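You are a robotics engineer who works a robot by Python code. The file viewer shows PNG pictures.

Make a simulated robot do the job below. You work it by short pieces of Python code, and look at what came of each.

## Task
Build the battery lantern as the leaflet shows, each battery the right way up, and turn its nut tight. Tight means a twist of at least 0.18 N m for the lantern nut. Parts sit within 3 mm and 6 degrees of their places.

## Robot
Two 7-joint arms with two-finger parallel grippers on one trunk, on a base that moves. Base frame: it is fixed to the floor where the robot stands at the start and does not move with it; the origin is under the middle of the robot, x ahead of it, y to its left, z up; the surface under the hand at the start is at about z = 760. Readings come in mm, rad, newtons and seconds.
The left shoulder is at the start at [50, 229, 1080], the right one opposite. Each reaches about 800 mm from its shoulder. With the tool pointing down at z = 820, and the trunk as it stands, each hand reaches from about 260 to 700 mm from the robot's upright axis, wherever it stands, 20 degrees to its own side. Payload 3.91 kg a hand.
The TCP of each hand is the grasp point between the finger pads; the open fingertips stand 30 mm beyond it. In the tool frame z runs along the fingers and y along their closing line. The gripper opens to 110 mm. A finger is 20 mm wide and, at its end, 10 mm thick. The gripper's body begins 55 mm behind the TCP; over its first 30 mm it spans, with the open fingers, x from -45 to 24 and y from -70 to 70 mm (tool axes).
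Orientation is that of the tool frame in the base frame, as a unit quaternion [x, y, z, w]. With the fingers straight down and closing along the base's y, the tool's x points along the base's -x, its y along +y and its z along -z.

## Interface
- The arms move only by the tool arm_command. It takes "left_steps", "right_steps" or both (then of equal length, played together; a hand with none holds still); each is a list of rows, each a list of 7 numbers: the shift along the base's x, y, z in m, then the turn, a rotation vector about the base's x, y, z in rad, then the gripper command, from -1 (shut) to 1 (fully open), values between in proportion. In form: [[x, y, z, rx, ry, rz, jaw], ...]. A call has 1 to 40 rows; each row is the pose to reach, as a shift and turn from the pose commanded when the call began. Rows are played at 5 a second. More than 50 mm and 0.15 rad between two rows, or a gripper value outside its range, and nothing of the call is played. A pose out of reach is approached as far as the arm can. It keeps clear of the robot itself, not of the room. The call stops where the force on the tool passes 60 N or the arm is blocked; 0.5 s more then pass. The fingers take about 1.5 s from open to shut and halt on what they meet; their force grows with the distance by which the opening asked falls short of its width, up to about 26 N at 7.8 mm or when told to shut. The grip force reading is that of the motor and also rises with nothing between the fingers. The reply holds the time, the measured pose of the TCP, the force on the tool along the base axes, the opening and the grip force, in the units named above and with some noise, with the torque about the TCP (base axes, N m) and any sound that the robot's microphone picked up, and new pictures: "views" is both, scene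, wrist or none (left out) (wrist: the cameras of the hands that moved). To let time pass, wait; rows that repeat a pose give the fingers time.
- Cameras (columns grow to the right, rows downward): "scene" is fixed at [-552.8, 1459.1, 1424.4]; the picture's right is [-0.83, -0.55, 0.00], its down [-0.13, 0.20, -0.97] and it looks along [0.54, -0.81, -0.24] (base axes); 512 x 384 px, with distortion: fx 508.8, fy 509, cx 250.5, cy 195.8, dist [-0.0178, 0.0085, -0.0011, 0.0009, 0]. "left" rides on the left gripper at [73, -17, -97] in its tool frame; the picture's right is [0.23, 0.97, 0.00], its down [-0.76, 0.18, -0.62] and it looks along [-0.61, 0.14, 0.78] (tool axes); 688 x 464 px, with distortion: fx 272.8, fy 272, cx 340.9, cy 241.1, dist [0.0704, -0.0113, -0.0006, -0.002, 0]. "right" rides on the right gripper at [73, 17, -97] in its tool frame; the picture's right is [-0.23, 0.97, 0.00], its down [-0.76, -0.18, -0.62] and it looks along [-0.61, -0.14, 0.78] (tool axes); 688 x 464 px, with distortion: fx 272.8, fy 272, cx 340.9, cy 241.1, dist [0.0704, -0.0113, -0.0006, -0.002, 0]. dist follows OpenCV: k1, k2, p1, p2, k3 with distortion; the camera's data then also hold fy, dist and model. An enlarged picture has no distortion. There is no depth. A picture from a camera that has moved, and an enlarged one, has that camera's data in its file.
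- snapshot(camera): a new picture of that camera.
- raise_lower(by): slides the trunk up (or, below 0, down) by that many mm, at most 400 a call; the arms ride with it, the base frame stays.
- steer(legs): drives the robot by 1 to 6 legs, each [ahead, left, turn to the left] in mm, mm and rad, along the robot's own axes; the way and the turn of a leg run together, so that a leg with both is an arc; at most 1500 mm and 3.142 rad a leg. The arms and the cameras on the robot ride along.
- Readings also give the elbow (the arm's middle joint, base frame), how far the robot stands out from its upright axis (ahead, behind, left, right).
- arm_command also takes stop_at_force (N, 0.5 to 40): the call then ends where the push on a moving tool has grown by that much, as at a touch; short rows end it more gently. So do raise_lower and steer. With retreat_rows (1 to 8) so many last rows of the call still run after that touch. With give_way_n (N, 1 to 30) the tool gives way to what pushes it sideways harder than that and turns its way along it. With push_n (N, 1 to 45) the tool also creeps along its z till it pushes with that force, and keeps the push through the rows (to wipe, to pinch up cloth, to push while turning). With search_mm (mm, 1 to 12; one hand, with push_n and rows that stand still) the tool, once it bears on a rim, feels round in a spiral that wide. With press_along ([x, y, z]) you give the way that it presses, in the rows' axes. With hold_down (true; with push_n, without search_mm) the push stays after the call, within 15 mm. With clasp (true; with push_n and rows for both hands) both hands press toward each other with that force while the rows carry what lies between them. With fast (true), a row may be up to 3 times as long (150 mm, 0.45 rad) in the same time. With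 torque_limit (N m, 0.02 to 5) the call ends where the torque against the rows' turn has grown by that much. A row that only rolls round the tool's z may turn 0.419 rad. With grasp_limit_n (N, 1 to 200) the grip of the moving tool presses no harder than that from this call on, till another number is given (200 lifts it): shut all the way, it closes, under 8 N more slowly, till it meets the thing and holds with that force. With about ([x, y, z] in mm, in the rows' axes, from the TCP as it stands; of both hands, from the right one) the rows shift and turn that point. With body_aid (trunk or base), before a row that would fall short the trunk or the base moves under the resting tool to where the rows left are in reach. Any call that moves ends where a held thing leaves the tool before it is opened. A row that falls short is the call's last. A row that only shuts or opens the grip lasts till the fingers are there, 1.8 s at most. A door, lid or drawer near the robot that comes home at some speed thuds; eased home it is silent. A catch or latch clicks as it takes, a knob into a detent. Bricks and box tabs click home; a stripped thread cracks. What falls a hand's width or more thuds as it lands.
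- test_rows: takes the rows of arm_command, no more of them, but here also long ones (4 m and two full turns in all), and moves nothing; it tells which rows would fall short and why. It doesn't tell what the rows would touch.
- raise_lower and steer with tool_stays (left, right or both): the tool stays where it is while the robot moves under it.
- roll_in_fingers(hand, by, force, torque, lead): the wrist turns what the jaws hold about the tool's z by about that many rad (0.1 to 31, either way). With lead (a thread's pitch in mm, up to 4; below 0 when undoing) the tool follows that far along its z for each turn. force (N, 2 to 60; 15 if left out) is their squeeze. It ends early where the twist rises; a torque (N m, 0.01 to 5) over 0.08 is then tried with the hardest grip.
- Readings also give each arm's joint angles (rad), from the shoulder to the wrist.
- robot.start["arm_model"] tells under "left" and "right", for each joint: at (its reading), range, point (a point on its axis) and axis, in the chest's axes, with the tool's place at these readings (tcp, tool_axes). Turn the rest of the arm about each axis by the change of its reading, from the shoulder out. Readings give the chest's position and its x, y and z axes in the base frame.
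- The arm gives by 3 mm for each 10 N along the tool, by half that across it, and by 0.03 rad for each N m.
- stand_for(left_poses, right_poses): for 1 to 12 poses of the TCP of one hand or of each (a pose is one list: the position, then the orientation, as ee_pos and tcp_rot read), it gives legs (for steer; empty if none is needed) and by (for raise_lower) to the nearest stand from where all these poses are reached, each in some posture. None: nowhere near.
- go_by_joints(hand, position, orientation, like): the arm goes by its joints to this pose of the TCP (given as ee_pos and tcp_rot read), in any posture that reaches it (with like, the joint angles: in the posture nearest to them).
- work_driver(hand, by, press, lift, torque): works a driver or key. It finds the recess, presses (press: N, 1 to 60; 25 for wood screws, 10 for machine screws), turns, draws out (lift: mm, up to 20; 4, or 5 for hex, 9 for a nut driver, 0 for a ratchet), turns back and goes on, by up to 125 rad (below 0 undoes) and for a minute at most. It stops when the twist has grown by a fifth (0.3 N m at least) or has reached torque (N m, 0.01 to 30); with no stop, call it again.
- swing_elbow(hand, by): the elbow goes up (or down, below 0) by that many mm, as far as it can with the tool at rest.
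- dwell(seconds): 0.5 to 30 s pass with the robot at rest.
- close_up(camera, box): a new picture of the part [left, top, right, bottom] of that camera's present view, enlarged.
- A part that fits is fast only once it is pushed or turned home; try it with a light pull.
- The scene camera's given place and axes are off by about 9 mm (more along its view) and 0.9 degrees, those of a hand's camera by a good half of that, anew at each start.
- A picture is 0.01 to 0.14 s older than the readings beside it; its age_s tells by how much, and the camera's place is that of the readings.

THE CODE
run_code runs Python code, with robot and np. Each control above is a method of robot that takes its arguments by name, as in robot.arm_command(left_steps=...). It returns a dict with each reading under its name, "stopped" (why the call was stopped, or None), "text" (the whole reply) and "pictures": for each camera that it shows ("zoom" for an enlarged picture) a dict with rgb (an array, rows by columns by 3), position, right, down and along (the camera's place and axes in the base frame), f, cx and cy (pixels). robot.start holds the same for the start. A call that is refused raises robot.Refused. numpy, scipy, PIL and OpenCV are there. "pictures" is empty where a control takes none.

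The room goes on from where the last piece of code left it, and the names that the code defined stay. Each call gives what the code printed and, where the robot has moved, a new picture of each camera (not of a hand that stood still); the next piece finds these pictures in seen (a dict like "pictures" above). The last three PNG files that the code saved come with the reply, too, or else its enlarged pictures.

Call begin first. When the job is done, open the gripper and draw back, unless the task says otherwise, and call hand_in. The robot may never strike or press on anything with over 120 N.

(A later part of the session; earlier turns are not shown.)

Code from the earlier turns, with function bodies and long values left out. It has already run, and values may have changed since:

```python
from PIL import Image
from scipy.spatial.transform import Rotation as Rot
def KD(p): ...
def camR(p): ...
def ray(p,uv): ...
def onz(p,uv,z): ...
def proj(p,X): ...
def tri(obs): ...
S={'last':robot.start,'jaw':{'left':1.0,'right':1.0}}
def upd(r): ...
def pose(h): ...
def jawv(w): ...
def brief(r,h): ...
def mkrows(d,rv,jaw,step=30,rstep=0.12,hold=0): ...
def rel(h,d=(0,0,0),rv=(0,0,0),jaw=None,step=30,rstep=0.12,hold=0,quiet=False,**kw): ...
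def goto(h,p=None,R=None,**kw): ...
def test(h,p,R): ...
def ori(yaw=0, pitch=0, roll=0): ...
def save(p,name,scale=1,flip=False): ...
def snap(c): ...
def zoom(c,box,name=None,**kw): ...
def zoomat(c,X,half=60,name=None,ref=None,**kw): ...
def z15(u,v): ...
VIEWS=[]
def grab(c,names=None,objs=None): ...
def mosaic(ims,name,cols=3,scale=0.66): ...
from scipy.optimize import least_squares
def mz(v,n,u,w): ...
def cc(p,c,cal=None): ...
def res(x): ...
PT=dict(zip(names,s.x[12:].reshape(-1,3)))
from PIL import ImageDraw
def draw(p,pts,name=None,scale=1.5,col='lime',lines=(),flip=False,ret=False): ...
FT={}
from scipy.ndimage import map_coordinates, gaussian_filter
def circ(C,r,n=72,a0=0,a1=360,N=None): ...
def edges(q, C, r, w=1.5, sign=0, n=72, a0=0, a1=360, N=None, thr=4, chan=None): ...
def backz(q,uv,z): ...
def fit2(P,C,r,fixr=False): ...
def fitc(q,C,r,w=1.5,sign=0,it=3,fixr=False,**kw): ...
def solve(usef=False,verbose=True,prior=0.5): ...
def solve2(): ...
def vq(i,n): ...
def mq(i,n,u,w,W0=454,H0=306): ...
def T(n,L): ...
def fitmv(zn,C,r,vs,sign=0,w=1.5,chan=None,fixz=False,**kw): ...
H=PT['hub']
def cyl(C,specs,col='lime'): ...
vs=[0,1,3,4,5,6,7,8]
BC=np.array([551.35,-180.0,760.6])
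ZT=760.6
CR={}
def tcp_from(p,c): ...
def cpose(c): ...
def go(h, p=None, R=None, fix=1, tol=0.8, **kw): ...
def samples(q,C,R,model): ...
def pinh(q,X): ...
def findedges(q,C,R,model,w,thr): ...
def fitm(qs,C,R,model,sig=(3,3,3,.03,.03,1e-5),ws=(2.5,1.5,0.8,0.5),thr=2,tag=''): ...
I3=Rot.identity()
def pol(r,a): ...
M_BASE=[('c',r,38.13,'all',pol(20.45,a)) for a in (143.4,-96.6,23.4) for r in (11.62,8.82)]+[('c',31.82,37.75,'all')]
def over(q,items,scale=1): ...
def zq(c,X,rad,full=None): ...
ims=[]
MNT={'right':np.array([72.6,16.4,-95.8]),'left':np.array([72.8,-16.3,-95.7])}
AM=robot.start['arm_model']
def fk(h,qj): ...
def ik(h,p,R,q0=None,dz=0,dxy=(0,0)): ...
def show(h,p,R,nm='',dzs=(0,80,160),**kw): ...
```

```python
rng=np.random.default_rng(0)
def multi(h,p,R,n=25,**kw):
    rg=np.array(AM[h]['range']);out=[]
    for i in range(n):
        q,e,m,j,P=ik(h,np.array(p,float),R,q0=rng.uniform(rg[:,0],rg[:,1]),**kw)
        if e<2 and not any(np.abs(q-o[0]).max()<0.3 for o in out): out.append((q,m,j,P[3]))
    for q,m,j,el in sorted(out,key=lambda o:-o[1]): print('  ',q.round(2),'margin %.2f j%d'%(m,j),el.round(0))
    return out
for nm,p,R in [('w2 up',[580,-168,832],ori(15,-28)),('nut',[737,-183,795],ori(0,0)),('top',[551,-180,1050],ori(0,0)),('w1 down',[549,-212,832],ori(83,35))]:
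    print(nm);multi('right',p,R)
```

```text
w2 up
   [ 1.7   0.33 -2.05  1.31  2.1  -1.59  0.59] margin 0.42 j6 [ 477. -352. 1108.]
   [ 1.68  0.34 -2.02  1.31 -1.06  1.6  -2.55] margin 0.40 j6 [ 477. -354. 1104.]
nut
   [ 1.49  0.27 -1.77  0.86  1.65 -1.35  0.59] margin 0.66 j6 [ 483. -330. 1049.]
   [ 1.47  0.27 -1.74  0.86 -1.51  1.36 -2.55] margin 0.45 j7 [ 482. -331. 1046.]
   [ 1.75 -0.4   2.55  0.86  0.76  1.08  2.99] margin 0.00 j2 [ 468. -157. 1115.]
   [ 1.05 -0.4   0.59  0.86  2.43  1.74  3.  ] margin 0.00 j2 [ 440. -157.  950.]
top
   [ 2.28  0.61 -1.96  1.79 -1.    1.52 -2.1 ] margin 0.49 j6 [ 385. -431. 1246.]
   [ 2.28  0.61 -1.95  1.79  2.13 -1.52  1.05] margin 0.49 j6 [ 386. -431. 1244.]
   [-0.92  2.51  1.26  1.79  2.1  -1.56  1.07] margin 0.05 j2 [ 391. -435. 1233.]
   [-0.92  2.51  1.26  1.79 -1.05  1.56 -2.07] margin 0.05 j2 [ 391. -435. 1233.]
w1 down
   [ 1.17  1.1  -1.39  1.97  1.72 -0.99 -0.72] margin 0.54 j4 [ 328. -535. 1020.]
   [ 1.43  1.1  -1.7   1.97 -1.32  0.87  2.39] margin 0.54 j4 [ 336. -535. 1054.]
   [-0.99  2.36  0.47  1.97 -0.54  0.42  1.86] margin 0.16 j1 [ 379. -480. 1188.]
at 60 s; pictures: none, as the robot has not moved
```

```python
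ch=np.array(S['last']['chest position'])
for p in ([480,-330,1100],[450,-300,1120],[520,-300,1120],[480,-420,1100]):
    qa=ik('right',np.array(p,float),ori(0,0))[0];qb,e,m,j,P=ik('right',np.array(p,float),ori(0,0),q0=[2.28,0.61,-1.95,1.79,2.13,-1.52,1.05])
    print(p,qa.round(2),qb.round(2),e,m)
    for t in np.linspace(0,1,7):
        T_,M,P=fk('right',qa+(qb-qa)*t);print('   ',(T_+ch).round(0),(P[3]+ch).round(0),(P[5]+ch).round(0))
```

```text
[480, -330, 1100] [-0.26  2.19  0.69  1.96  2.26 -1.64  0.71] [ 2.61  1.08 -2.09  1.96  2.15 -1.79  0.83] 0.02686687030229418 0.21533162334656009
    [ 480. -330. 1100.] [ 244. -514. 1258.] [ 480. -330. 1290.]
    [ 452. -407. 1103.] [ 171. -548. 1213.] [ 438. -433. 1290.]
    [ 440. -430. 1077.] [ 150. -570. 1146.] [ 419. -492. 1255.]
    [ 453. -405. 1055.] [ 180. -578. 1095.] [ 439. -493. 1223.]
    [ 472. -359. 1055.] [ 236. -573. 1091.] [ 473. -445. 1224.]
    [ 481. -325. 1071.] [ 277. -557. 1138.] [ 490. -379. 1253.]
    [ 480. -330. 1100.] [ 271. -532. 1214.] [ 480. -330. 1290.]
[450, -300, 1120] [-0.22  2.21  0.78  2.03  2.34 -1.67  0.82] [ 2.64  1.04 -2.01  2.03  2.25 -1.81  0.95] 0.03134443212992862 0.19750102746444997
    [ 450. -300. 1120.] [ 238. -508. 1267.] [ 450. -300. 1310.]
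    [ 429. -375. 1125.] [ 164. -545. 1218.] [ 412. -405. 1312.]
    [ 419. -401. 1104.] [ 146. -569. 1147.] [ 396. -469. 1280.]
    [ 431. -379. 1085.] [ 181. -578. 1096.] [ 417. -473. 1250.]
    [ 447. -333. 1085.] [ 240. -572. 1095.] [ 450. -425. 1252.]
    [ 452. -298. 1098.] [ 280. -554. 1147.] [ 462. -354. 1279.]
    [ 450. -300. 1120.] [ 270. -526. 1227.] [ 450. -300. 1310.]
[520, -300, 1120] [-0.5   2.29  0.93  1.79  2.24 -1.69  0.75] [ 2.56  0.89 -2.09  1.79  2.2  -1.74  0.79] 0.01875216728107364 0.2660707131779336
    [ 520. -300. 1120.] [ 293. -491. 1263.] [ 520. -300. 1310.]
    [ 485. -417. 1134.] [ 196. -539. 1230.] [ 465. -440. 1322.]
    [ 463. -462. 1098.] [ 160. -569. 1154.] [ 433. -529. 1273.]
    [ 482. -432. 1062.] [ 193. -578. 1090.] [ 461. -535. 1220.]
    [ 511. -360. 1060.] [ 264. -567. 1086.] [ 514. -466. 1218.]
    [ 522. -301. 1082.] [ 315. -539. 1149.] [ 537. -369. 1259.]
    [ 520. -300. 1120.] [ 303. -498. 1248.] [ 520. -300. 1310.]
[480, -420, 1100] [ 0.    2.17  0.29  1.86  2.22 -1.64  0.4 ] [ 2.71  1.25 -2.2   1.86  2.01 -1.93  0.58] 0.08034375622647393 0.07691599503602897
    [ 480. -420. 1100.] [ 199. -521. 1257.] [ 480. -420. 1290.]
    [ 442. -479. 1089.] [ 141. -549. 1205.] [ 429. -505. 1277.]
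    [ 430. -491. 1057.] [ 129. -568. 1141.] [ 413. -548. 1238.]
    [ 445. -469. 1035.] [ 157. -577. 1096.] [ 433. -545. 1209.]
    [ 468. -436. 1036.] [ 203. -577. 1088.] [ 467. -507. 1212.]
    [ 483. -414. 1060.] [ 237. -570. 1121.] [ 487. -458. 1245.]
    [ 480. -420. 1100.] [ 238. -557. 1176.] [ 480. -420. 1290.]
at 60 s; pictures: none, as the robot has not moved
```

```python
q=cc(snap('right'),'right')
wp=[onz(q,uv,ZT) for uv in [(2,147),(150,300)]];print(wp)
save(q,'a.png')
print([onz(vq(0,'full'),uv,ZT) for uv in [(2,147),(150,300)]])
```

```text
[array([ 500.534, -646.243,  760.6  ]), array([ 780.418, -663.28 ,  760.6  ])]
[array([ 498.828, -672.979,  760.6  ]), array([ 768.131, -660.539,  760.6  ])]
at 60 s; pictures: a.png
```

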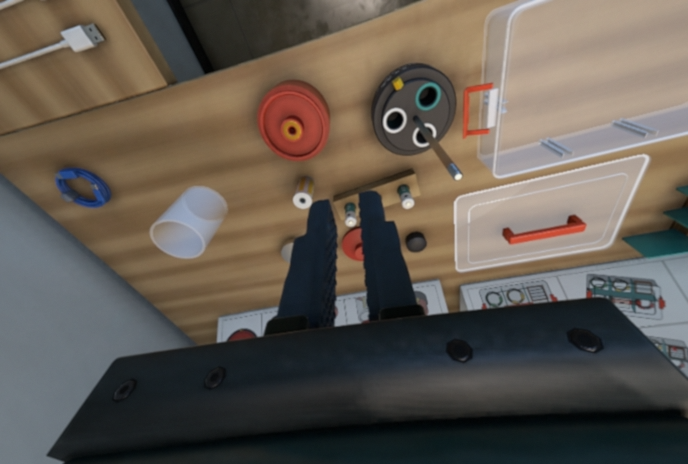

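```python
print([onz(q,uv,ZT) for uv in [(2,177),(190,341)]])
goto('right',[480,-330,1100],ori(0,0),jaw=1)
rel('left',jaw=1)
r=upd(robot.steer(legs=[[0,55,0]]));print(r['robot x, y, heading'],r['chest position'],r['stopped'])
p,R=pose('right')
qb=ik('right',p,ori(0,0),q0=[2.61,1.08,-2.09,1.96,2.15,-1.79,0.83])[0]
r=upd(robot.go_by_joints(hand='right',position=[float(x) for x in p],orientation=[0,1,0,0],like=[float(x) for x in qb]));print(r['text'])
```

```text
[array([ 531.425, -681.947,  760.6  ]), array([ 918.219, -667.385,  760.6  ])]
right pos [ 480.  -330.1 1099. ] rv(deg) [ 0.1 -0.3  0.1] F [0.1, -0.5, 0.2] T [-0.02, -0.02, -0.02] w 109.8 g 0.1 stop: None t 61.4
left pos [ 472.1   63.1 1032.1] rv(deg) [-0.1  0.   0.2] F [0.5, 0.7, -0.8] T [-0.03, 0.03, 0.01] w 110.1 g 0.2 stop: None t 62.9
[127.0, 14.6, -0.002] [129.5, 15.7, 1081.7] None
time_s: 70.7
left_ee_pos: [472.3, 116.7, 1031.1]
left_tcp_rot: [-0.001, 1.0, -0.001, 0.0]
left_wrist_force: [0.1, 0.4, -0.3]
left_ft_torque: [0.01, 0.0, 0.01]
left_grip_width: 110.1
left_gripper_force: 0.1
left_joint angles: [1.908, 0.63, -1.45, 2.059, -1.175, 1.716, -1.662]
left_elbow: [426.7, 411.7, 1170.3]
right_ee_pos: [478.7, -275.0, 1099.4]
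right_tcp_rot: [0.002, 1.0, 0.0, 0.0]
right_wrist_force: [0.6, 0.1, 0.0]
right_ft_torque: [-0.05, 0.01, -0.02]
right_grip_width: 109.8
right_gripper_force: 0.1
right_joint angles: [2.52, 1.094, -1.984, 1.967, 2.126, -1.822, 0.855]
right_elbow: [274.4, -480.2, 1205.9]
trunk travel left (down, up): [-301.0, 202.0]
robot x, y, heading: [127.0, 14.8, -0.002]
stands out: [399.0, 295.0, 456.0, 565.0]
chest position: [129.4, 15.7, 1081.7]
chest axes: [[1.0, -0.0031, 0.0001], [0.0031, 1.0, 0.0001], [-0.0001, -0.0001, 1.0]]
at 71 s; pictures: scene, right, left
```

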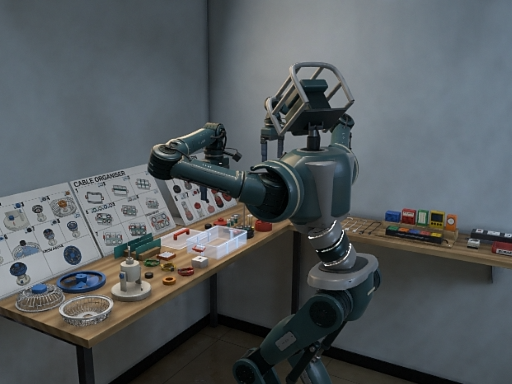

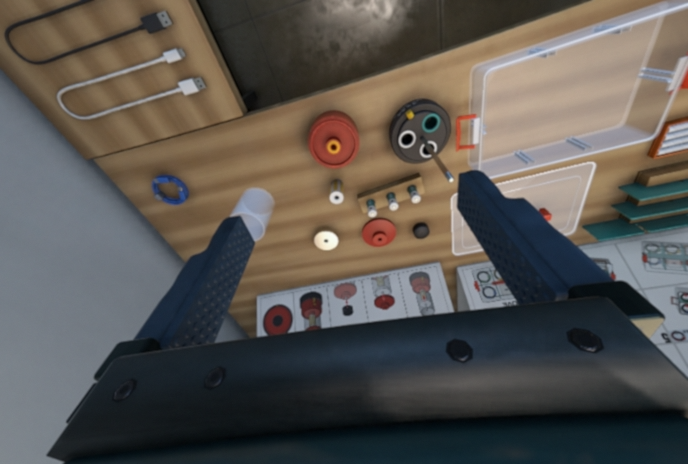

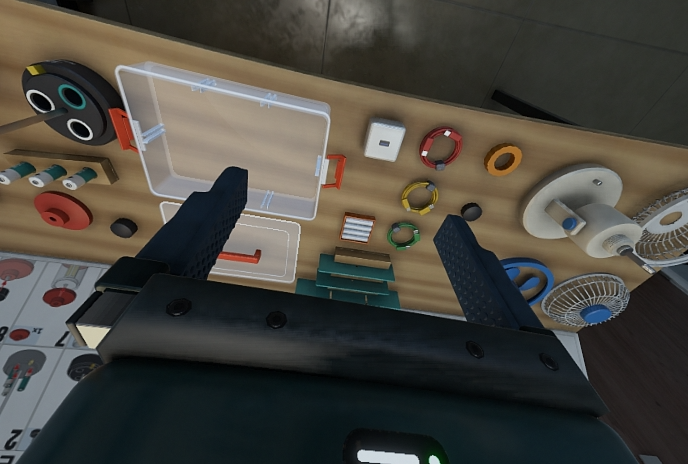

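```python
OB=dict(base=(551.35,-180,42,799),rod=(551.35,-180,3,931.3),hous=(533.8,-302.7,37,806.5),led=(612.7,-317.2,11.5,807),refl=(714.7,-362.65,23,779),cap=(727.75,-261.15,33,787),nut=(737,-183.2,15,777),globe=(615.1,-462.9,29,841),b0=(650.75,-266.04,7,814),b1=(645.15,-230.65,7,814),b2=(639.62,-195.23,7,814))
BOX=dict(box=([490,-112],[665,170],822),latch=([545,-135],[600,-100],822),holder=([622,-290],[668,-172],778),lid=([680,-130],[830,110],795))
def boxpts(x,y,z,st=5):
    g=[np.linspace(a,b,max(2,int(abs(b-a)/st)+1)) for a,b in (x,y,z)];P=np.array(np.meshgrid(*g,indexing='ij')).reshape(3,-1).T
    k=np.zeros(len(P),bool)
    for i,(a,b) in enumerate((x,y,z)): k|=(P[:,i]==a)|(P[:,i]==b)
    return P[k]
def gpts(h,w):
    s=1 if h=='right' else -1;F=[]
    for sg in (1,-1):
        F+=[boxpts((-10,10),(sg*w/2,sg*(w/2+10)),(8,30),2.5),boxpts((-11,11),(sg*w/2,sg*(w/2+17)),(-55,8),4)]
    t=np.linspace(0,6.28,30);W=np.array([[48*np.cos(a),48*np.sin(a),z] for a in t for z in np.linspace(-240,-115,12)])
    return dict(fing=np.vstack(F),body=np.vstack([boxpts((-45,24),(-70,70),(-85,-55)),boxpts((-45,30),(-70,70),(-115,-85))]),wrist=W,cam=np.vstack([boxpts((60,102),(s*19-19,s*19+19),(-130,-84)),boxpts((30,80),(s*10-10,s*10+10),(-150,-110))]))
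def clear(h,p,R,w,skip=(),p0=None,R0=None,top=3,pr=True):
    G=gpts(h,w);res={};p=np.array(p,float)
    ts=[1] if p0 is None else np.linspace(0,1,16)
    for t in ts:
        pp=p if p0 is None else p0+(p-p0)*t;RR=R if p0 is None else Rot.from_rotvec((R*R0.inv()).as_rotvec()*t)*R0
        for g,P in G.items():
            X=pp+RR.apply(P);D={'table':(X[:,2]-ZT).min(),'leaflet':((828+(X[:,2]-ZT)*0.36-X[:,0])*.94).min()}
            for n,(x,y,r,z) in OB.items():
                a=np.hypot(X[:,0]-x,X[:,1]-y)-r;b=X[:,2]-z;D[n]=np.where((a>0)&(b>0),np.hypot(a,b),np.maximum(a,b)).min()
            for n,(lo,hi,z) in BOX.items():
                d=np.c_[np.maximum(np.array(lo)-X[:,:2],X[:,:2]-hi),X[:,2]-z];D[n]=(np.linalg.norm(np.maximum(d,0),axis=1)+np.minimum(d.max(1),0)).min()
            for n,d in D.items():
                if n not in skip: res[g+'-'+n]=min(res.get(g+'-'+n,1e9),d)
    o=sorted(res.items(),key=lambda a:a[1])[:top]
    if pr: print('  clear:',[(k,round(float(v),1)) for k,v in o])
    return o[0][1]
def sgo(h,p,R,minc=12,skip=(),**kw):
    p0,R0=cpose(h);c=clear(h,p,R,S['last'][h+'_grip_width'],skip,p0,R0)
    assert c>=minc,'clearance'
    t=robot.test_rows(**{h+'_steps':mkrows(np.array(p,float)-p0,(R*R0.inv()).as_rotvec(),S['jaw'][h],40,0.14)})['text']
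    assert 'every row is in reach' in t,t
    return go(h,p,R,**kw)
def tcpfor(G,R,zg): return np.array(G,float)-R.apply([0,0,zg])
R1=ori(83.4,35)
Gp=np.array([650.75,-266.04,810.5]);Gi=np.array([548.97,-200.25,816])
clear('right',tcpfor(Gp,R1,20),R1,28,top=6);clear('right',tcpfor(Gi,R1,20),R1,22,top=6)
rel('right',jaw=jawv(30),quiet=True)
sgo('right',[600,-310,1010],ori(45,15),fix=0)
sgo('right',tcpfor(Gp,R1,20)+[0,0,90],R1,fix=0)
sgo('right',tcpfor(Gp,R1,20)+[0,0,32],R1,minc=8)
print(S['last']['right_joint angles'])
q=zq('right',Gp-[0,0,15],45)
C,R=fitm([q],[650.75,-266.04,763.2],I3,[('s',7.0,16,48),('c',7,49.4,'far')],sig=(2,2,.5,.01,.01,1e-5))
save(over(q,[(C,R,[('s',7.0,16,48),('c',7,49.4,'far')],'lime')],1.5),'a.png')
```

```text
clear: [('fing-b0', 7.0), ('fing-b1', 14.0), ('fing-holder', 18.6), ('cam-globe', 20.4), ('fing-cap', 23.4), ('fing-led', 26.9)]
  clear: [('fing-base', 3.1), ('fing-rod', 9.7), ('body-rod', 23.5), ('cam-hous', 36.3), ('fing-table', 41.5), ('fing-hous', 49.3)]
  clear: [('fing-rod', 115.9), ('body-rod', 155.1), ('fing-led', 171.4)]
right at [ 598.4 -309.5 1009.7] err [-1.6  0.5 -0.3] [-0.29 -0.16  0.45] F [0.1, -0.1, -0.4] w 30.3 elbow [303.8, -487.5, 1158.6]
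  clear: [('fing-b0', 73.1), ('fing-b1', 78.7), ('fing-led', 89.8)]
right at [ 652.5 -279.4  917.2] err [ 3.  -1.9  0.4] [ 0.25 -0.15 -0.17] F [-0.5, 0.5, -0.1] w 30.3 elbow [353.4, -471.5, 1107.5]
  clear: [('fing-b0', 16.8), ('fing-b1', 29.5), ('cam-globe', 39.4)]
right at [ 649.9 -278.3  858.3] err [ 0.5 -0.8 -0.6] [ 0.14 -0.1   0.14] F [-0.3, 0.1, -0.3] w 30.3 elbow [359.3, -465.2, 1088.0]
[1.639, 1.012, -1.885, 1.386, 2.269, -1.105, -1.325]
 C [ 649.91 -267.93  762.75] d [-0.84 -1.89 -0.45] axis [ 0.1 -0.2 57.3] inl ['41/79']
at 77 s; pictures: scene, right, a.png
```

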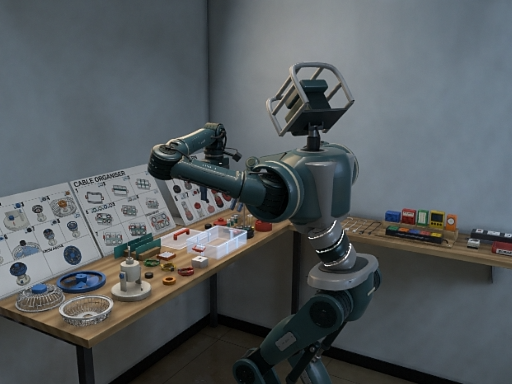

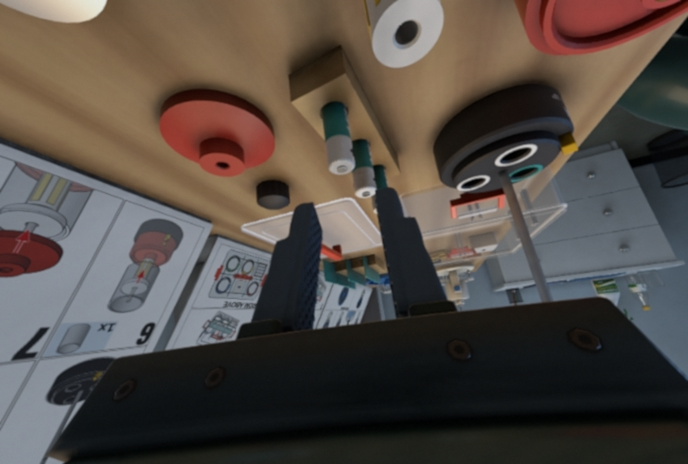

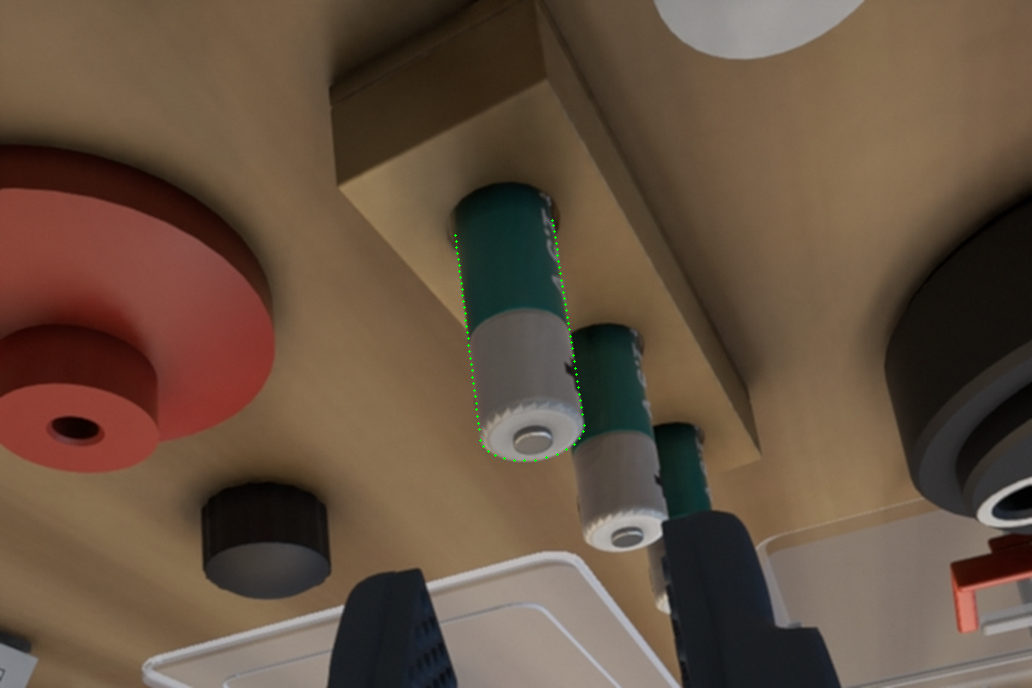

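```python
SG0=(3,3,3,1e-5,1e-5,1e-5)
fitm([zq('right',BC+[0,0,38],40)],BC,I3,M_BASE,sig=SG0,tag='base')
Gp=np.array([650.3,-266.8,810.3])
go('right',tcpfor(Gp,R1,20),R1,step=10)
full=snap('right');q=zq('right',Gp-[0,0,12],35,full);p0,R0=tcp_from(full,'right')
MB=[('s',7.05,16,36)]
C,R=fitm([q],[650.3,-266.8,763.0],I3,MB,sig=(2,.5,.5,.005,.005,1e-5))
print('top in tool',R0.inv().apply(C+[0,0,47.3]-p0))
save(over(q,[(C,R,MB+[('c',7,49.4,'far')],'lime')],1.5),'a.png')
```

```text
base C [ 550.96 -180.7   759.48] d [-0.39 -0.7  -1.12] axis [ 0.  -0.  57.3] inl ['262/333']
right at [ 648.3 -276.5  826. ] err [-0.7  1.7 -0.7] [-0.3  -0.2  -0.37] F [0.6, 0.5, -0.3] w 30.3 elbow [359.2, -465.1, 1075.8]
 C [ 649.56 -266.65  763.  ] d [-0.74  0.15  0.  ] axis [ 0.   0.  57.3] inl ['27/40']
top in tool [ 0.757  0.003 18.552]
at 79 s; pictures: scene, right, a.png
```

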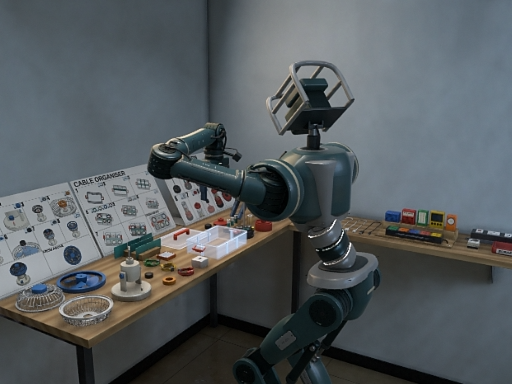

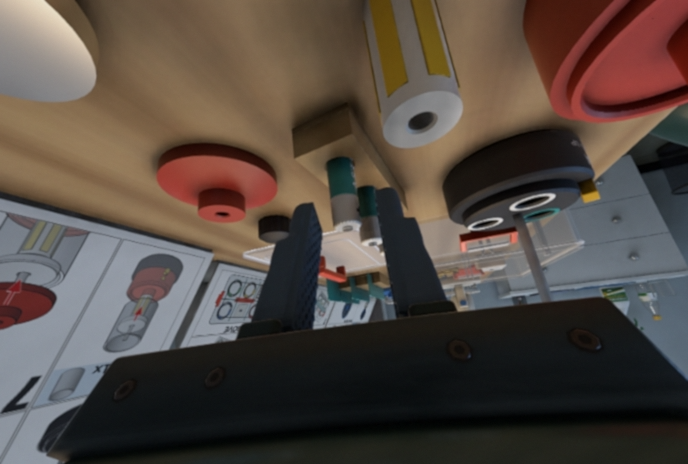

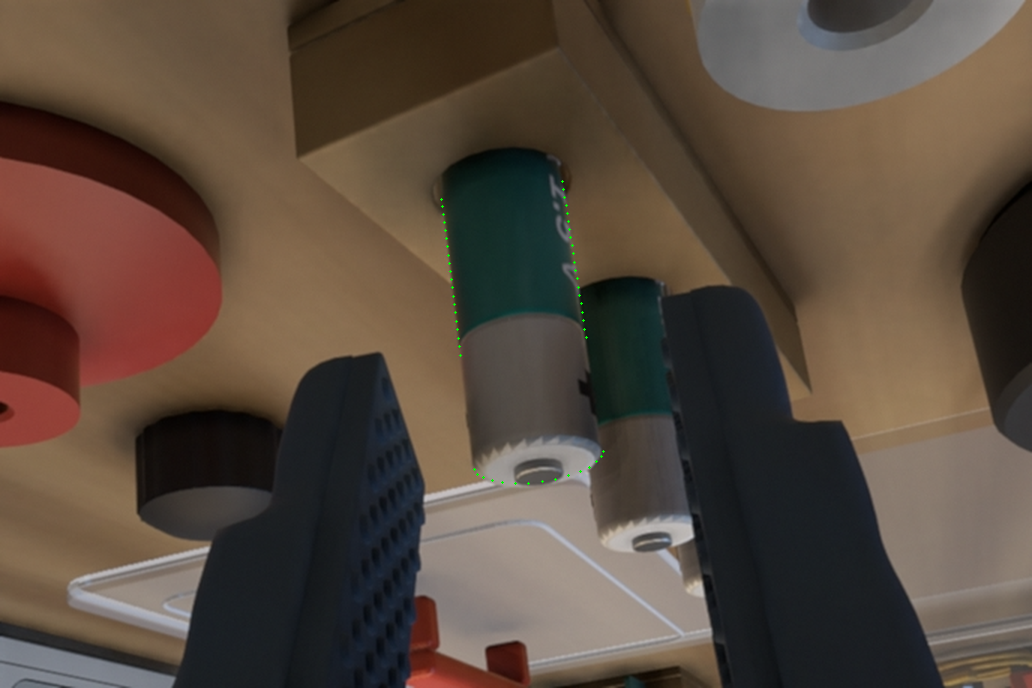

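```python
r=rel('right',jaw=-1,hold=2)
q=zq('right',Gp-[0,0,12],35);save(q,'a.png')
r=rel('right',(0,0,25),step=5,hold=1)
r=rel('right',(0,0,45),step=15,hold=1)
del OB['b0']
sgo('left',[440,-70,930],ori(-20,25),fix=0)
```

```text
right pos [ 649.2 -275.2  827.4] rv(deg) [ 24.9 -28.4  80.4] F [-0.3, -0.4, 0.4] T [-0.01, 0.0, -0.02] w 12.6 g 26.1 stop: None t 80.3
right pos [ 649.4 -273.9  853.1] rv(deg) [ 24.9 -28.4  80.4] F [0.8, -0.4, 0.1] T [-0.01, 0.01, -0.01] w 12.6 g 26.1 stop: None t 81.7
right pos [ 650.8 -275.   898.6] rv(deg) [ 24.9 -28.4  80.4] F [0.1, -0.2, -0.8] T [0.0, -0.01, -0.01] w 12.6 g 25.5 stop: None t 82.7
  clear: [('fing-box', 80.4), ('fing-rod', 117.5), ('fing-latch', 130.7)]
left at [436.8 -73.4 928. ] err [-3.2 -3.4 -2. ] [ 0.07 -0.16 -0.  ] F [0.0, 0.1, 0.0] w 110.1 elbow [481.4, 223.9, 1158.6]
at 85 s; pictures: scene, right, left, a.png
```

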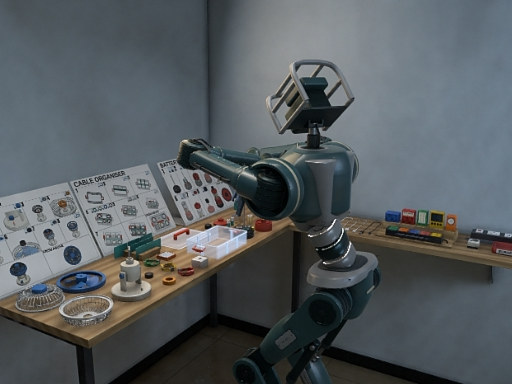

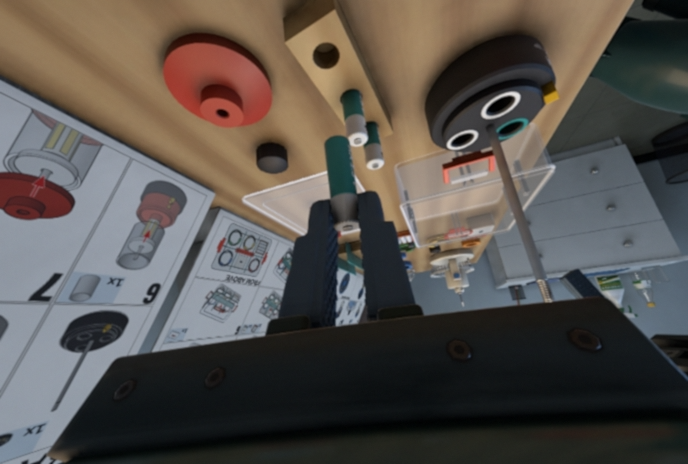

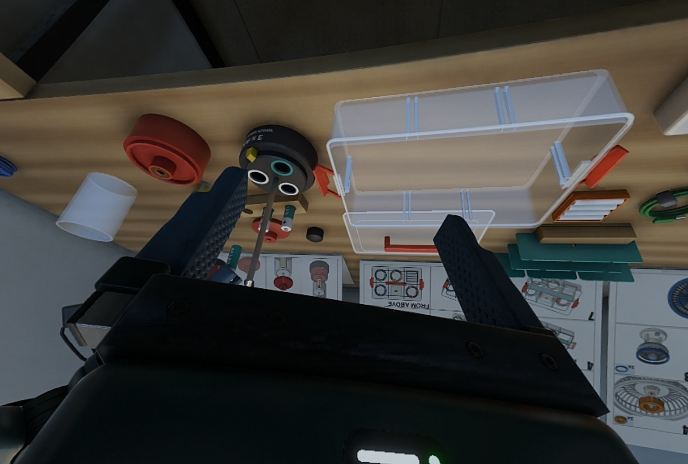

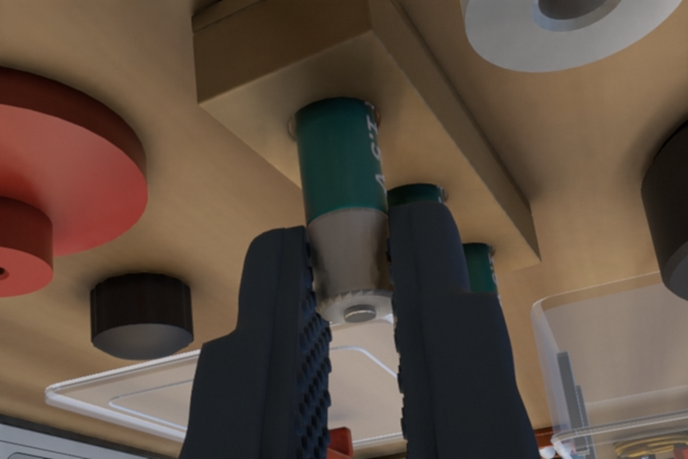

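```python
W1=np.array([548.97,-200.25,798.7]);W2=np.array([570.1,-171.87,798.7]);WT=np.array([534.9,-167.8,798.7])
sgo('left',[425,-125,915],ori(-15,25),fix=0)
sgo('right',tcpfor([549,-235,880],R1,19),R1,fix=0)
sgo('right',tcpfor(W1+[0,0,60],R1,19),R1,minc=8,step=12)
def shiftq(q,d):
    q=dict(q);q['position']=np.array(q['position'])-d;return q
def anchored(c,X,rad,model=None,C0=None,R0=None,Xa=None,rada=40):
    # picture of X, with the camera's place corrected so that the base sits at BC
    full=snap(c);model=model or M_BASE;C0=BC if C0 is None else C0
    qa=zq(c,BC+[0,0,38] if Xa is None else Xa,rada,full);C,_=fitm([qa],C0,R0 or I3,model,sig=(1.5,1.5,1.5,1e-5,1e-5,1e-5),tag=c+' anchor')
    d=C-C0;q=shiftq(zq(c,X,rad,full),d);p0,Rt=tcp_from(full,c)
    return q,shiftq(qa,d),p0-d,Rt
qr,qra,pr,Rr=anchored('right',W1+[0,0,25],38)
ql,qla,_,_=anchored('left',W1+[0,0,25],38)
MB=[('s',7.05,1,30),('c',7.0,0.5,'near')]
Cb=pr+Rr.apply([0,0,19])-[0,0,48.5]
C,R=fitm([qr,ql],Cb,I3,MB,sig=(3,3,3,.03,.03,1e-5),ws=(3.5,2.5,1.5,.8,.5),tag='battery')
print('offset to hole',C-W1)
mosaic([over(q,[(C,R,MB,'lime'),(BC,I3,M_BASE,'red')]) for q in (qr,ql)],'a.png',cols=2,scale=1)
```

```text
clear: [('fing-box', 74.9), ('fing-latch', 112.2), ('fing-rod', 115.1)]
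left at [ 425.4 -123.2  917. ] err [0.4 1.8 2. ] [0.   0.19 0.08] F [-0.5, 0.3, 0.4] w 110.1 elbow [471.2, 165.5, 1150.6]
  clear: [('fing-rod', 37.5), ('fing-b1', 59.3), ('fing-hous', 65.5)]
right at [ 548.8 -245.   891.6] err [ 1.   0.9 -4. ] [0.03 0.47 0.09] F [-1.0, -0.1, 0.4] w 12.6 elbow [283.2, -506.2, 1096.6]
  clear: [('fing-rod', 5.6), ('body-rod', 26.8), ('fing-base', 45.0)]
Traceback (most recent call last):
  File "code31", line 4, in <module>
    sgo('right',tcpfor(W1+[0,0,60],R1,19),R1,minc=8,step=12)
    ~~~^^^^^^^^^^^^^^^^^^^^^^^^^^^^^^^^^^^^^^^^^^^^^^^^^^^^^
  File "code28", line 32, in sgo
    assert c>=minc,'clearance'
           ^^^^^^^
AssertionError: clearance
at 87 s; pictures: scene, right, left
```

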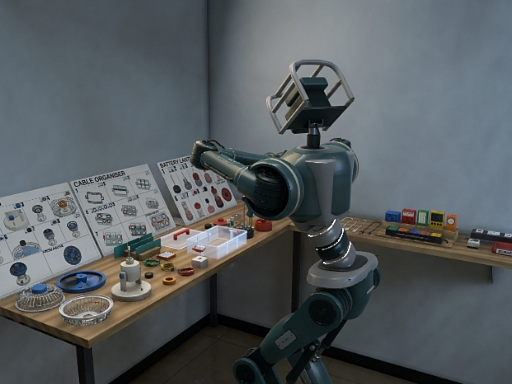

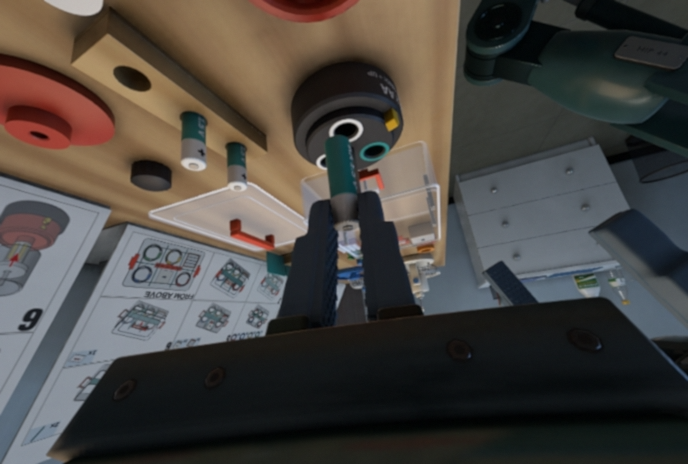

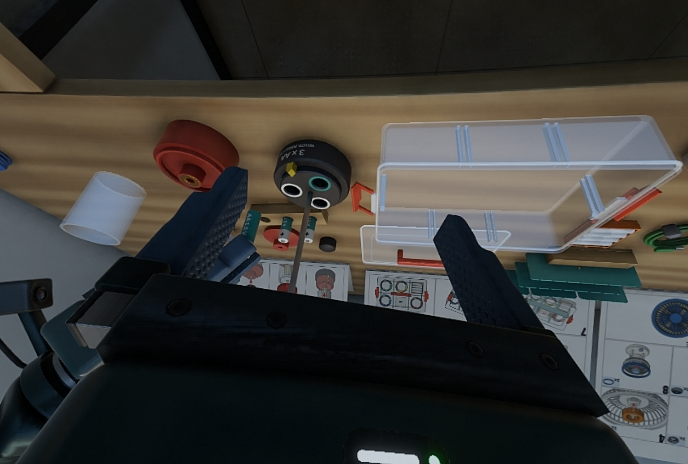

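```python
sgo('right',tcpfor(W1+[0,-2,60],R1,19),R1,minc=5,step=10)
def shiftq(q,d):
    q=dict(q);q['position']=np.array(q['position'])-d;return q
def anchored(c,X,rad,model=None,C0=None,R0=None,Xa=None,rada=40):
    full=snap(c);model=model or M_BASE;C0=BC if C0 is None else C0
    qa=zq(c,BC+[0,0,38] if Xa is None else Xa,rada,full);C,_=fitm([qa],C0,R0 or I3,model,sig=(1.5,1.5,1.5,1e-5,1e-5,1e-5),tag=c+' anchor')
    d=C-C0;q=shiftq(zq(c,X,rad,full),d);p0,Rt=tcp_from(full,c)
    return q,shiftq(qa,d),p0-d,Rt
qr,qra,pr,Rr=anchored('right',W1+[0,0,25],38)
ql,qla,_,_=anchored('left',W1+[0,0,25],38)
MB=[('s',7.05,1,30),('c',7.0,0.5,'near')]
Cb=pr+Rr.apply([0,0,19])-[0,0,48.5]
C,R=fitm([qr,ql],Cb,I3,MB,sig=(3,3,3,.03,.03,1e-5),ws=(3.5,2.5,1.5,.8,.5),tag='battery')
print('offset to hole',C-W1)
mosaic([over(q,[(C,R,MB,'lime'),(BC,I3,M_BASE,'red')]) for q in (qr,ql)],'a.png',cols=2,scale=1)
```

```text
clear: [('fing-rod', 7.0), ('body-rod', 28.5), ('fing-base', 45.0)]
right at [ 547.7 -213.3  873.8] err [-0.1 -0.3 -0.4] [ 0.29  0.   -0.01] F [-0.5, -0.2, 0.0] w 12.6 elbow [301.2, -497.5, 1095.5]
right anchor C [ 550.49 -180.32  760.67] d [-0.86 -0.32  0.07] axis [ 0.  -0.  57.3] inl ['246/333']
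left anchor C [ 550.69 -179.69  758.89] d [-0.66  0.31 -1.71] axis [ 0.  -0.  57.3] inl ['258/333']
battery C [ 549.62 -201.38  811.77] d [-0.15  0.75  2.02] axis [ 0.4 -0.3 57.3] inl ['41/71', '48/72']
offset to hole [ 0.651 -1.126 13.07 ]
at 89 s; pictures: scene, right, a.png
```

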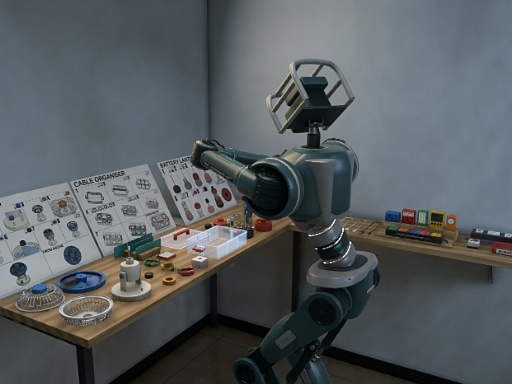

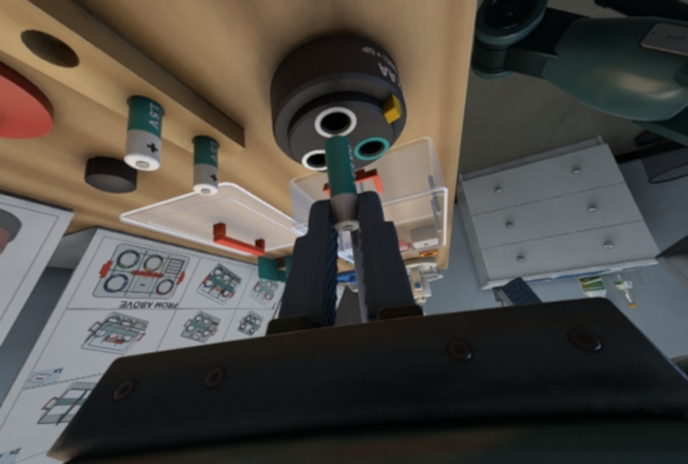

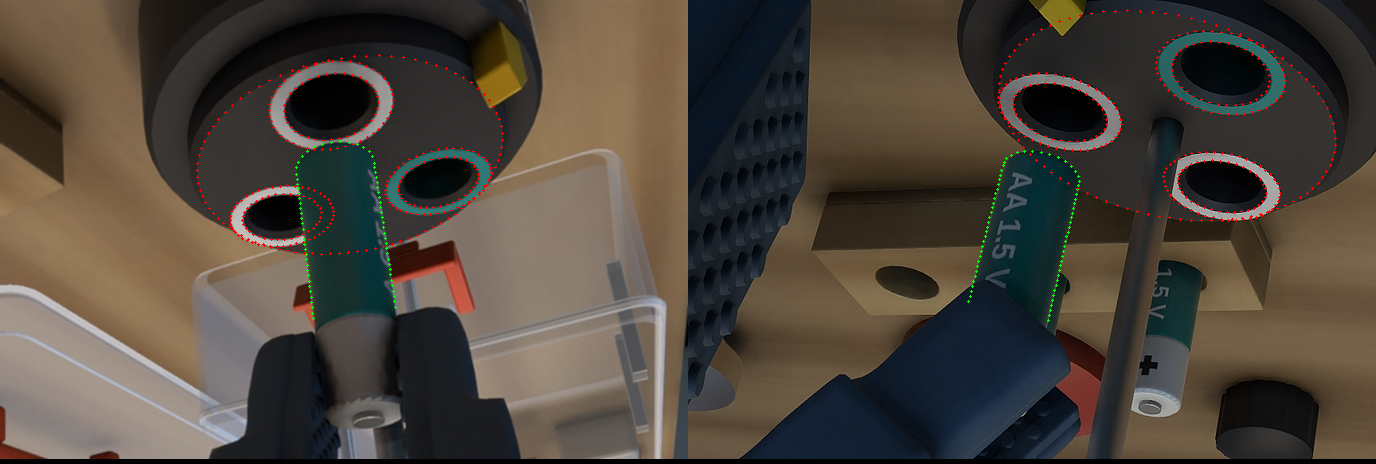

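```python
def meas_bat(h,Wh,Ct,model=MB,name='a.png',tag='battery',ws=(2.5,1.5,.8,.5)):
    # Ct: battery bottom in the tool frame
    o='left' if h=='right' else 'right'
    qr,_,pr,Rr=anchored(h,Wh+[0,0,15],36);ql,_,_,_=anchored(o,Wh+[0,0,15],36)
    C,R=fitm([qr,ql],pr+Rr.apply(Ct),I3,model,sig=(2,2,2,.03,.03,1e-5),ws=ws,tag=tag)
    print('offset to hole',(C-Wh).round(2),'in tool',Rr.inv().apply(C-pr).round(2))
    mosaic([over(q,[(C,R,model,'lime')]) for q in (qr,ql)],name,cols=2,scale=1)
    return C,R,Rr.inv().apply(C-pr)
Ct=Rr.inv().apply(C-pr);print(Ct)
rel('right',(-0.65,1.1,-10),step=4,hold=2)
C,R,_=meas_bat('right',W1,Ct)
```

```text
[26.255  0.211 57.356]
right pos [ 546.4 -209.9  865.5] rv(deg) [ 25.8 -28.8  80.4] F [0.0, 0.1, 0.0] T [0.0, -0.04, 0.03] w 12.6 g 26.2 stop: None t 90.5
right anchor C [ 550.87 -179.92  759.61] d [-0.48  0.08 -0.99] axis [ 0.  -0.  57.3] inl ['227/333']
left anchor C [ 550.54 -179.76  758.88] d [-0.81  0.24 -1.72] axis [ 0.  -0.  57.3] inl ['238/333']
battery C [ 548.92 -199.32  802.88] d [-0.01 -0.07  0.  ] axis [ 0.2 -0.8 57.3] inl ['51/71', '46/72']
offset to hole [-0.05  0.93  4.18] in tool [26.31  0.21 57.31]
at 91 s; pictures: scene, right, a.png
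```

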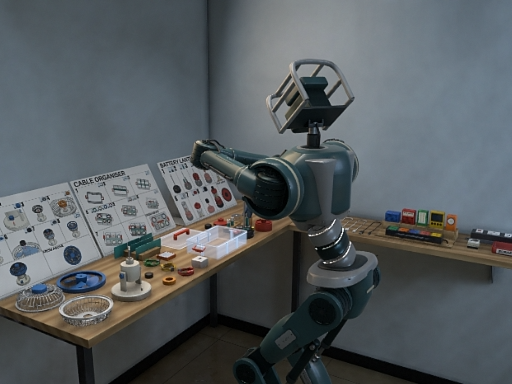

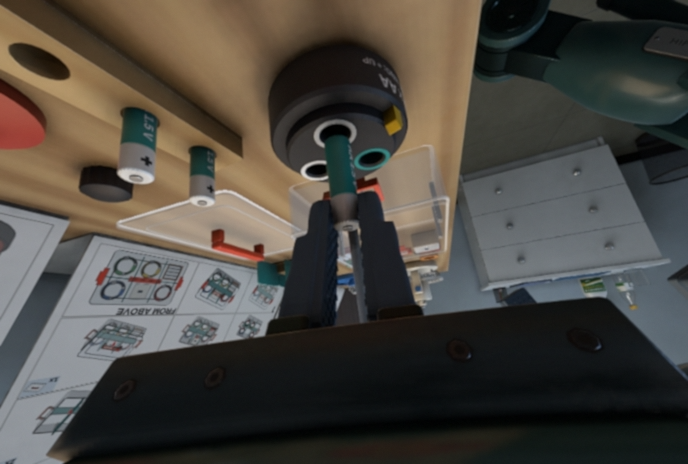

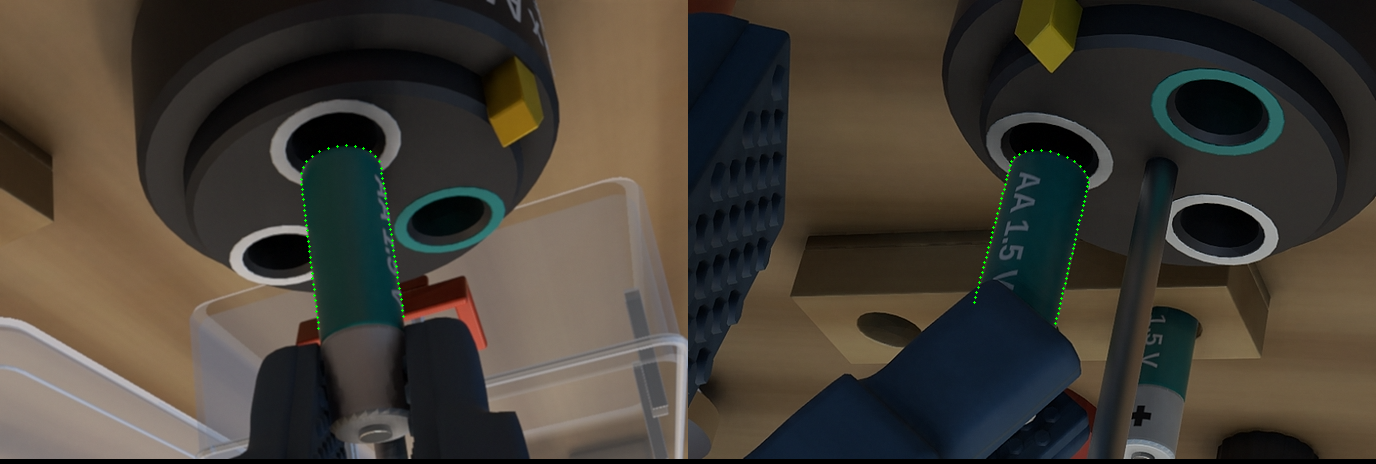

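```python
r=rel('right',(0,-0.6,-12),step=2,hold=1,stop_at_force=3)
if not r['stopped']:
    r=rel('right',(0,0,-18),step=2,hold=2,stop_at_force=3)
qr,_,pr,Rr=anchored('right',W1+[0,0,10],36);ql,_,_,_=anchored('left',W1+[0,0,10],36)
print('battery bottom',pr+Rr.apply(Ct)-W1)
mosaic([qr,ql],'a.png',cols=2,scale=1)
```

```text
right pos [ 547.6 -212.   855. ] rv(deg) [ 25.8 -28.8  80.4] F [-0.1, 0.7, 0.2] T [0.0, -0.01, -0.01] w 12.6 g 25.8 stop: None t 92.3
right pos [ 546.9 -209.3  835.7] rv(deg) [ 25.7 -28.8  80.4] F [0.0, -0.6, 0.5] T [-0.01, -0.02, 0.01] w 12.6 g 26.2 stop: None t 94.7
right anchor C [ 551.9  -180.54  759.99] d [ 0.55 -0.54 -0.61] axis [ 0.  -0.  57.3] inl ['122/333']
left anchor C [ 551.17 -179.86  758.81] d [-0.18  0.14 -1.79] axis [ 0.   0.  57.3] inl ['202/333']
battery bottom [ -0.498   0.362 -24.738]
at 95 s; pictures: scene, right, a.png
```

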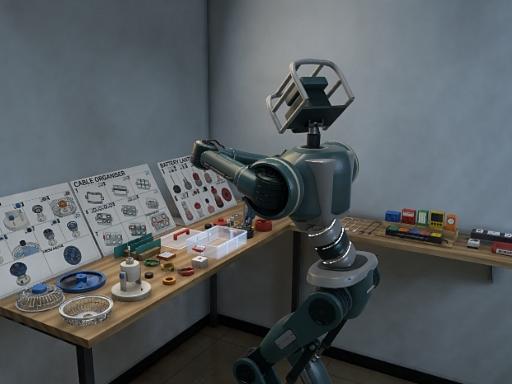

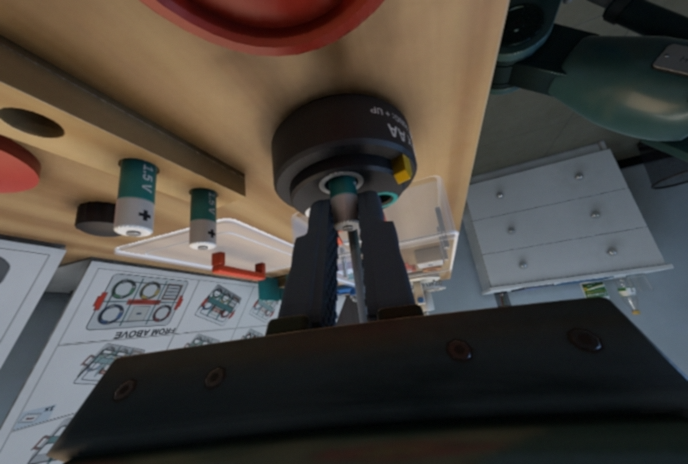

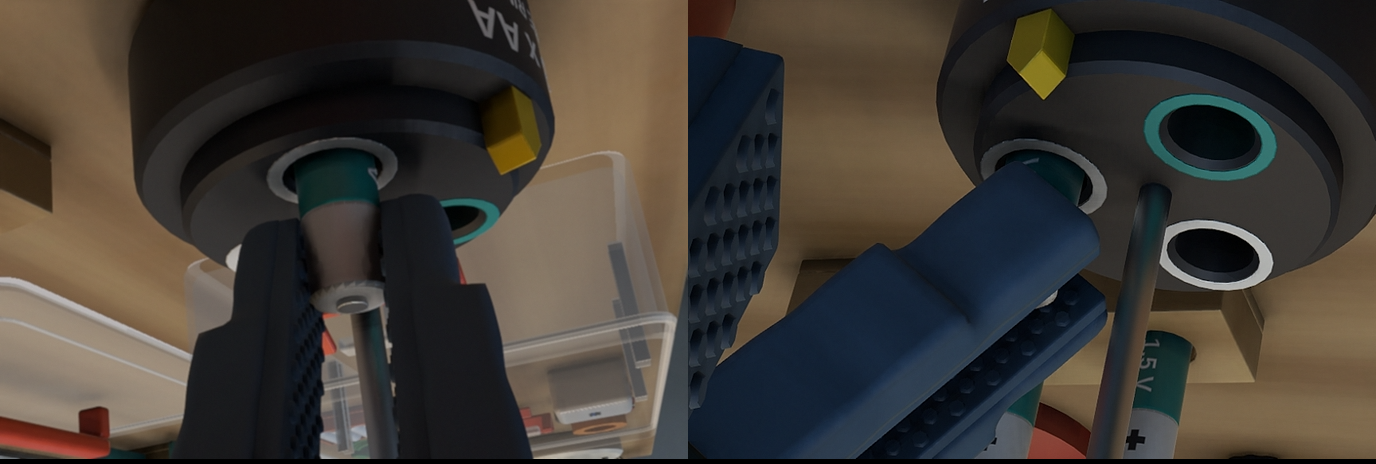

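```python
r=rel('right',(0,0,-5),step=1,hold=2,stop_at_force=2.5)
p0,R0=cpose('right');print(p0+R0.apply(Ct)-W1)
r=rel('right',jaw=jawv(24),hold=1)
r=rel('right',(-1.2,-10,30),step=8)
r=rel('right',(0,-25,35),step=15,hold=1)
qr,_,pr,Rr=anchored('right',W1+[0,0,10],36);ql,_,_,_=anchored('left',W1+[0,0,10],36)
MTOP=[('s',7.05,34,48),('c',7.0,49.4,'far')]
C,R=fitm([qr,ql],W1-[0,0,30],I3,MTOP,sig=(1,1,4,.03,.03,1e-5),ws=(4,2.5,1.5,.8,.5),tag='seated');print(C-W1)
mosaic([over(q,[(C,R,MTOP,'lime')]) for q in (qr,ql)],'a.png',cols=2,scale=1)
```

```text
right pos [ 547.2 -210.3  829.9] rv(deg) [ 25.7 -28.8  80.4] F [-0.1, 0.3, 0.3] T [-0.02, -0.06, -0.02] w 12.6 g 26.1 stop: None t 96.3
[ -0.776  -0.316 -30.904]
right pos [ 547.  -210.2  830.1] rv(deg) [ 25.8 -28.5  80.3] F [-0.2, -0.1, 0.7] T [-0.01, 0.01, -0.01] w 23.7 g 0.0 stop: None t 97.1
right pos [ 546.3 -220.3  860.6] rv(deg) [ 25.6 -28.4  80.2] F [0.0, -0.3, 0.5] T [-0.05, -0.02, -0.01] w 23.7 g 0.1 stop: None t 98.2
right pos [ 545.6 -244.9  897.7] rv(deg) [ 25.8 -28.4  80.4] F [0.1, 0.7, 0.3] T [-0.02, 0.03, -0.02] w 23.7 g 0.0 stop: None t 99.2
right anchor C [ 549.79 -180.33  759.36] d [-1.56 -0.33 -1.24] axis [-0.   0.  57.3] inl ['198/333']
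left anchor C [ 551.04 -179.72  758.98] d [-0.31  0.28 -1.62] axis [ 0.   0.  57.3] inl ['211/333']
seated C [ 548.75 -200.06  767.35] d [-0.22  0.19 -1.35] axis [-0.   0.  57.3] inl ['34/43', '40/42']
[ -0.223   0.195 -31.355]
at 99 s; pictures: scene, right, a.png
```

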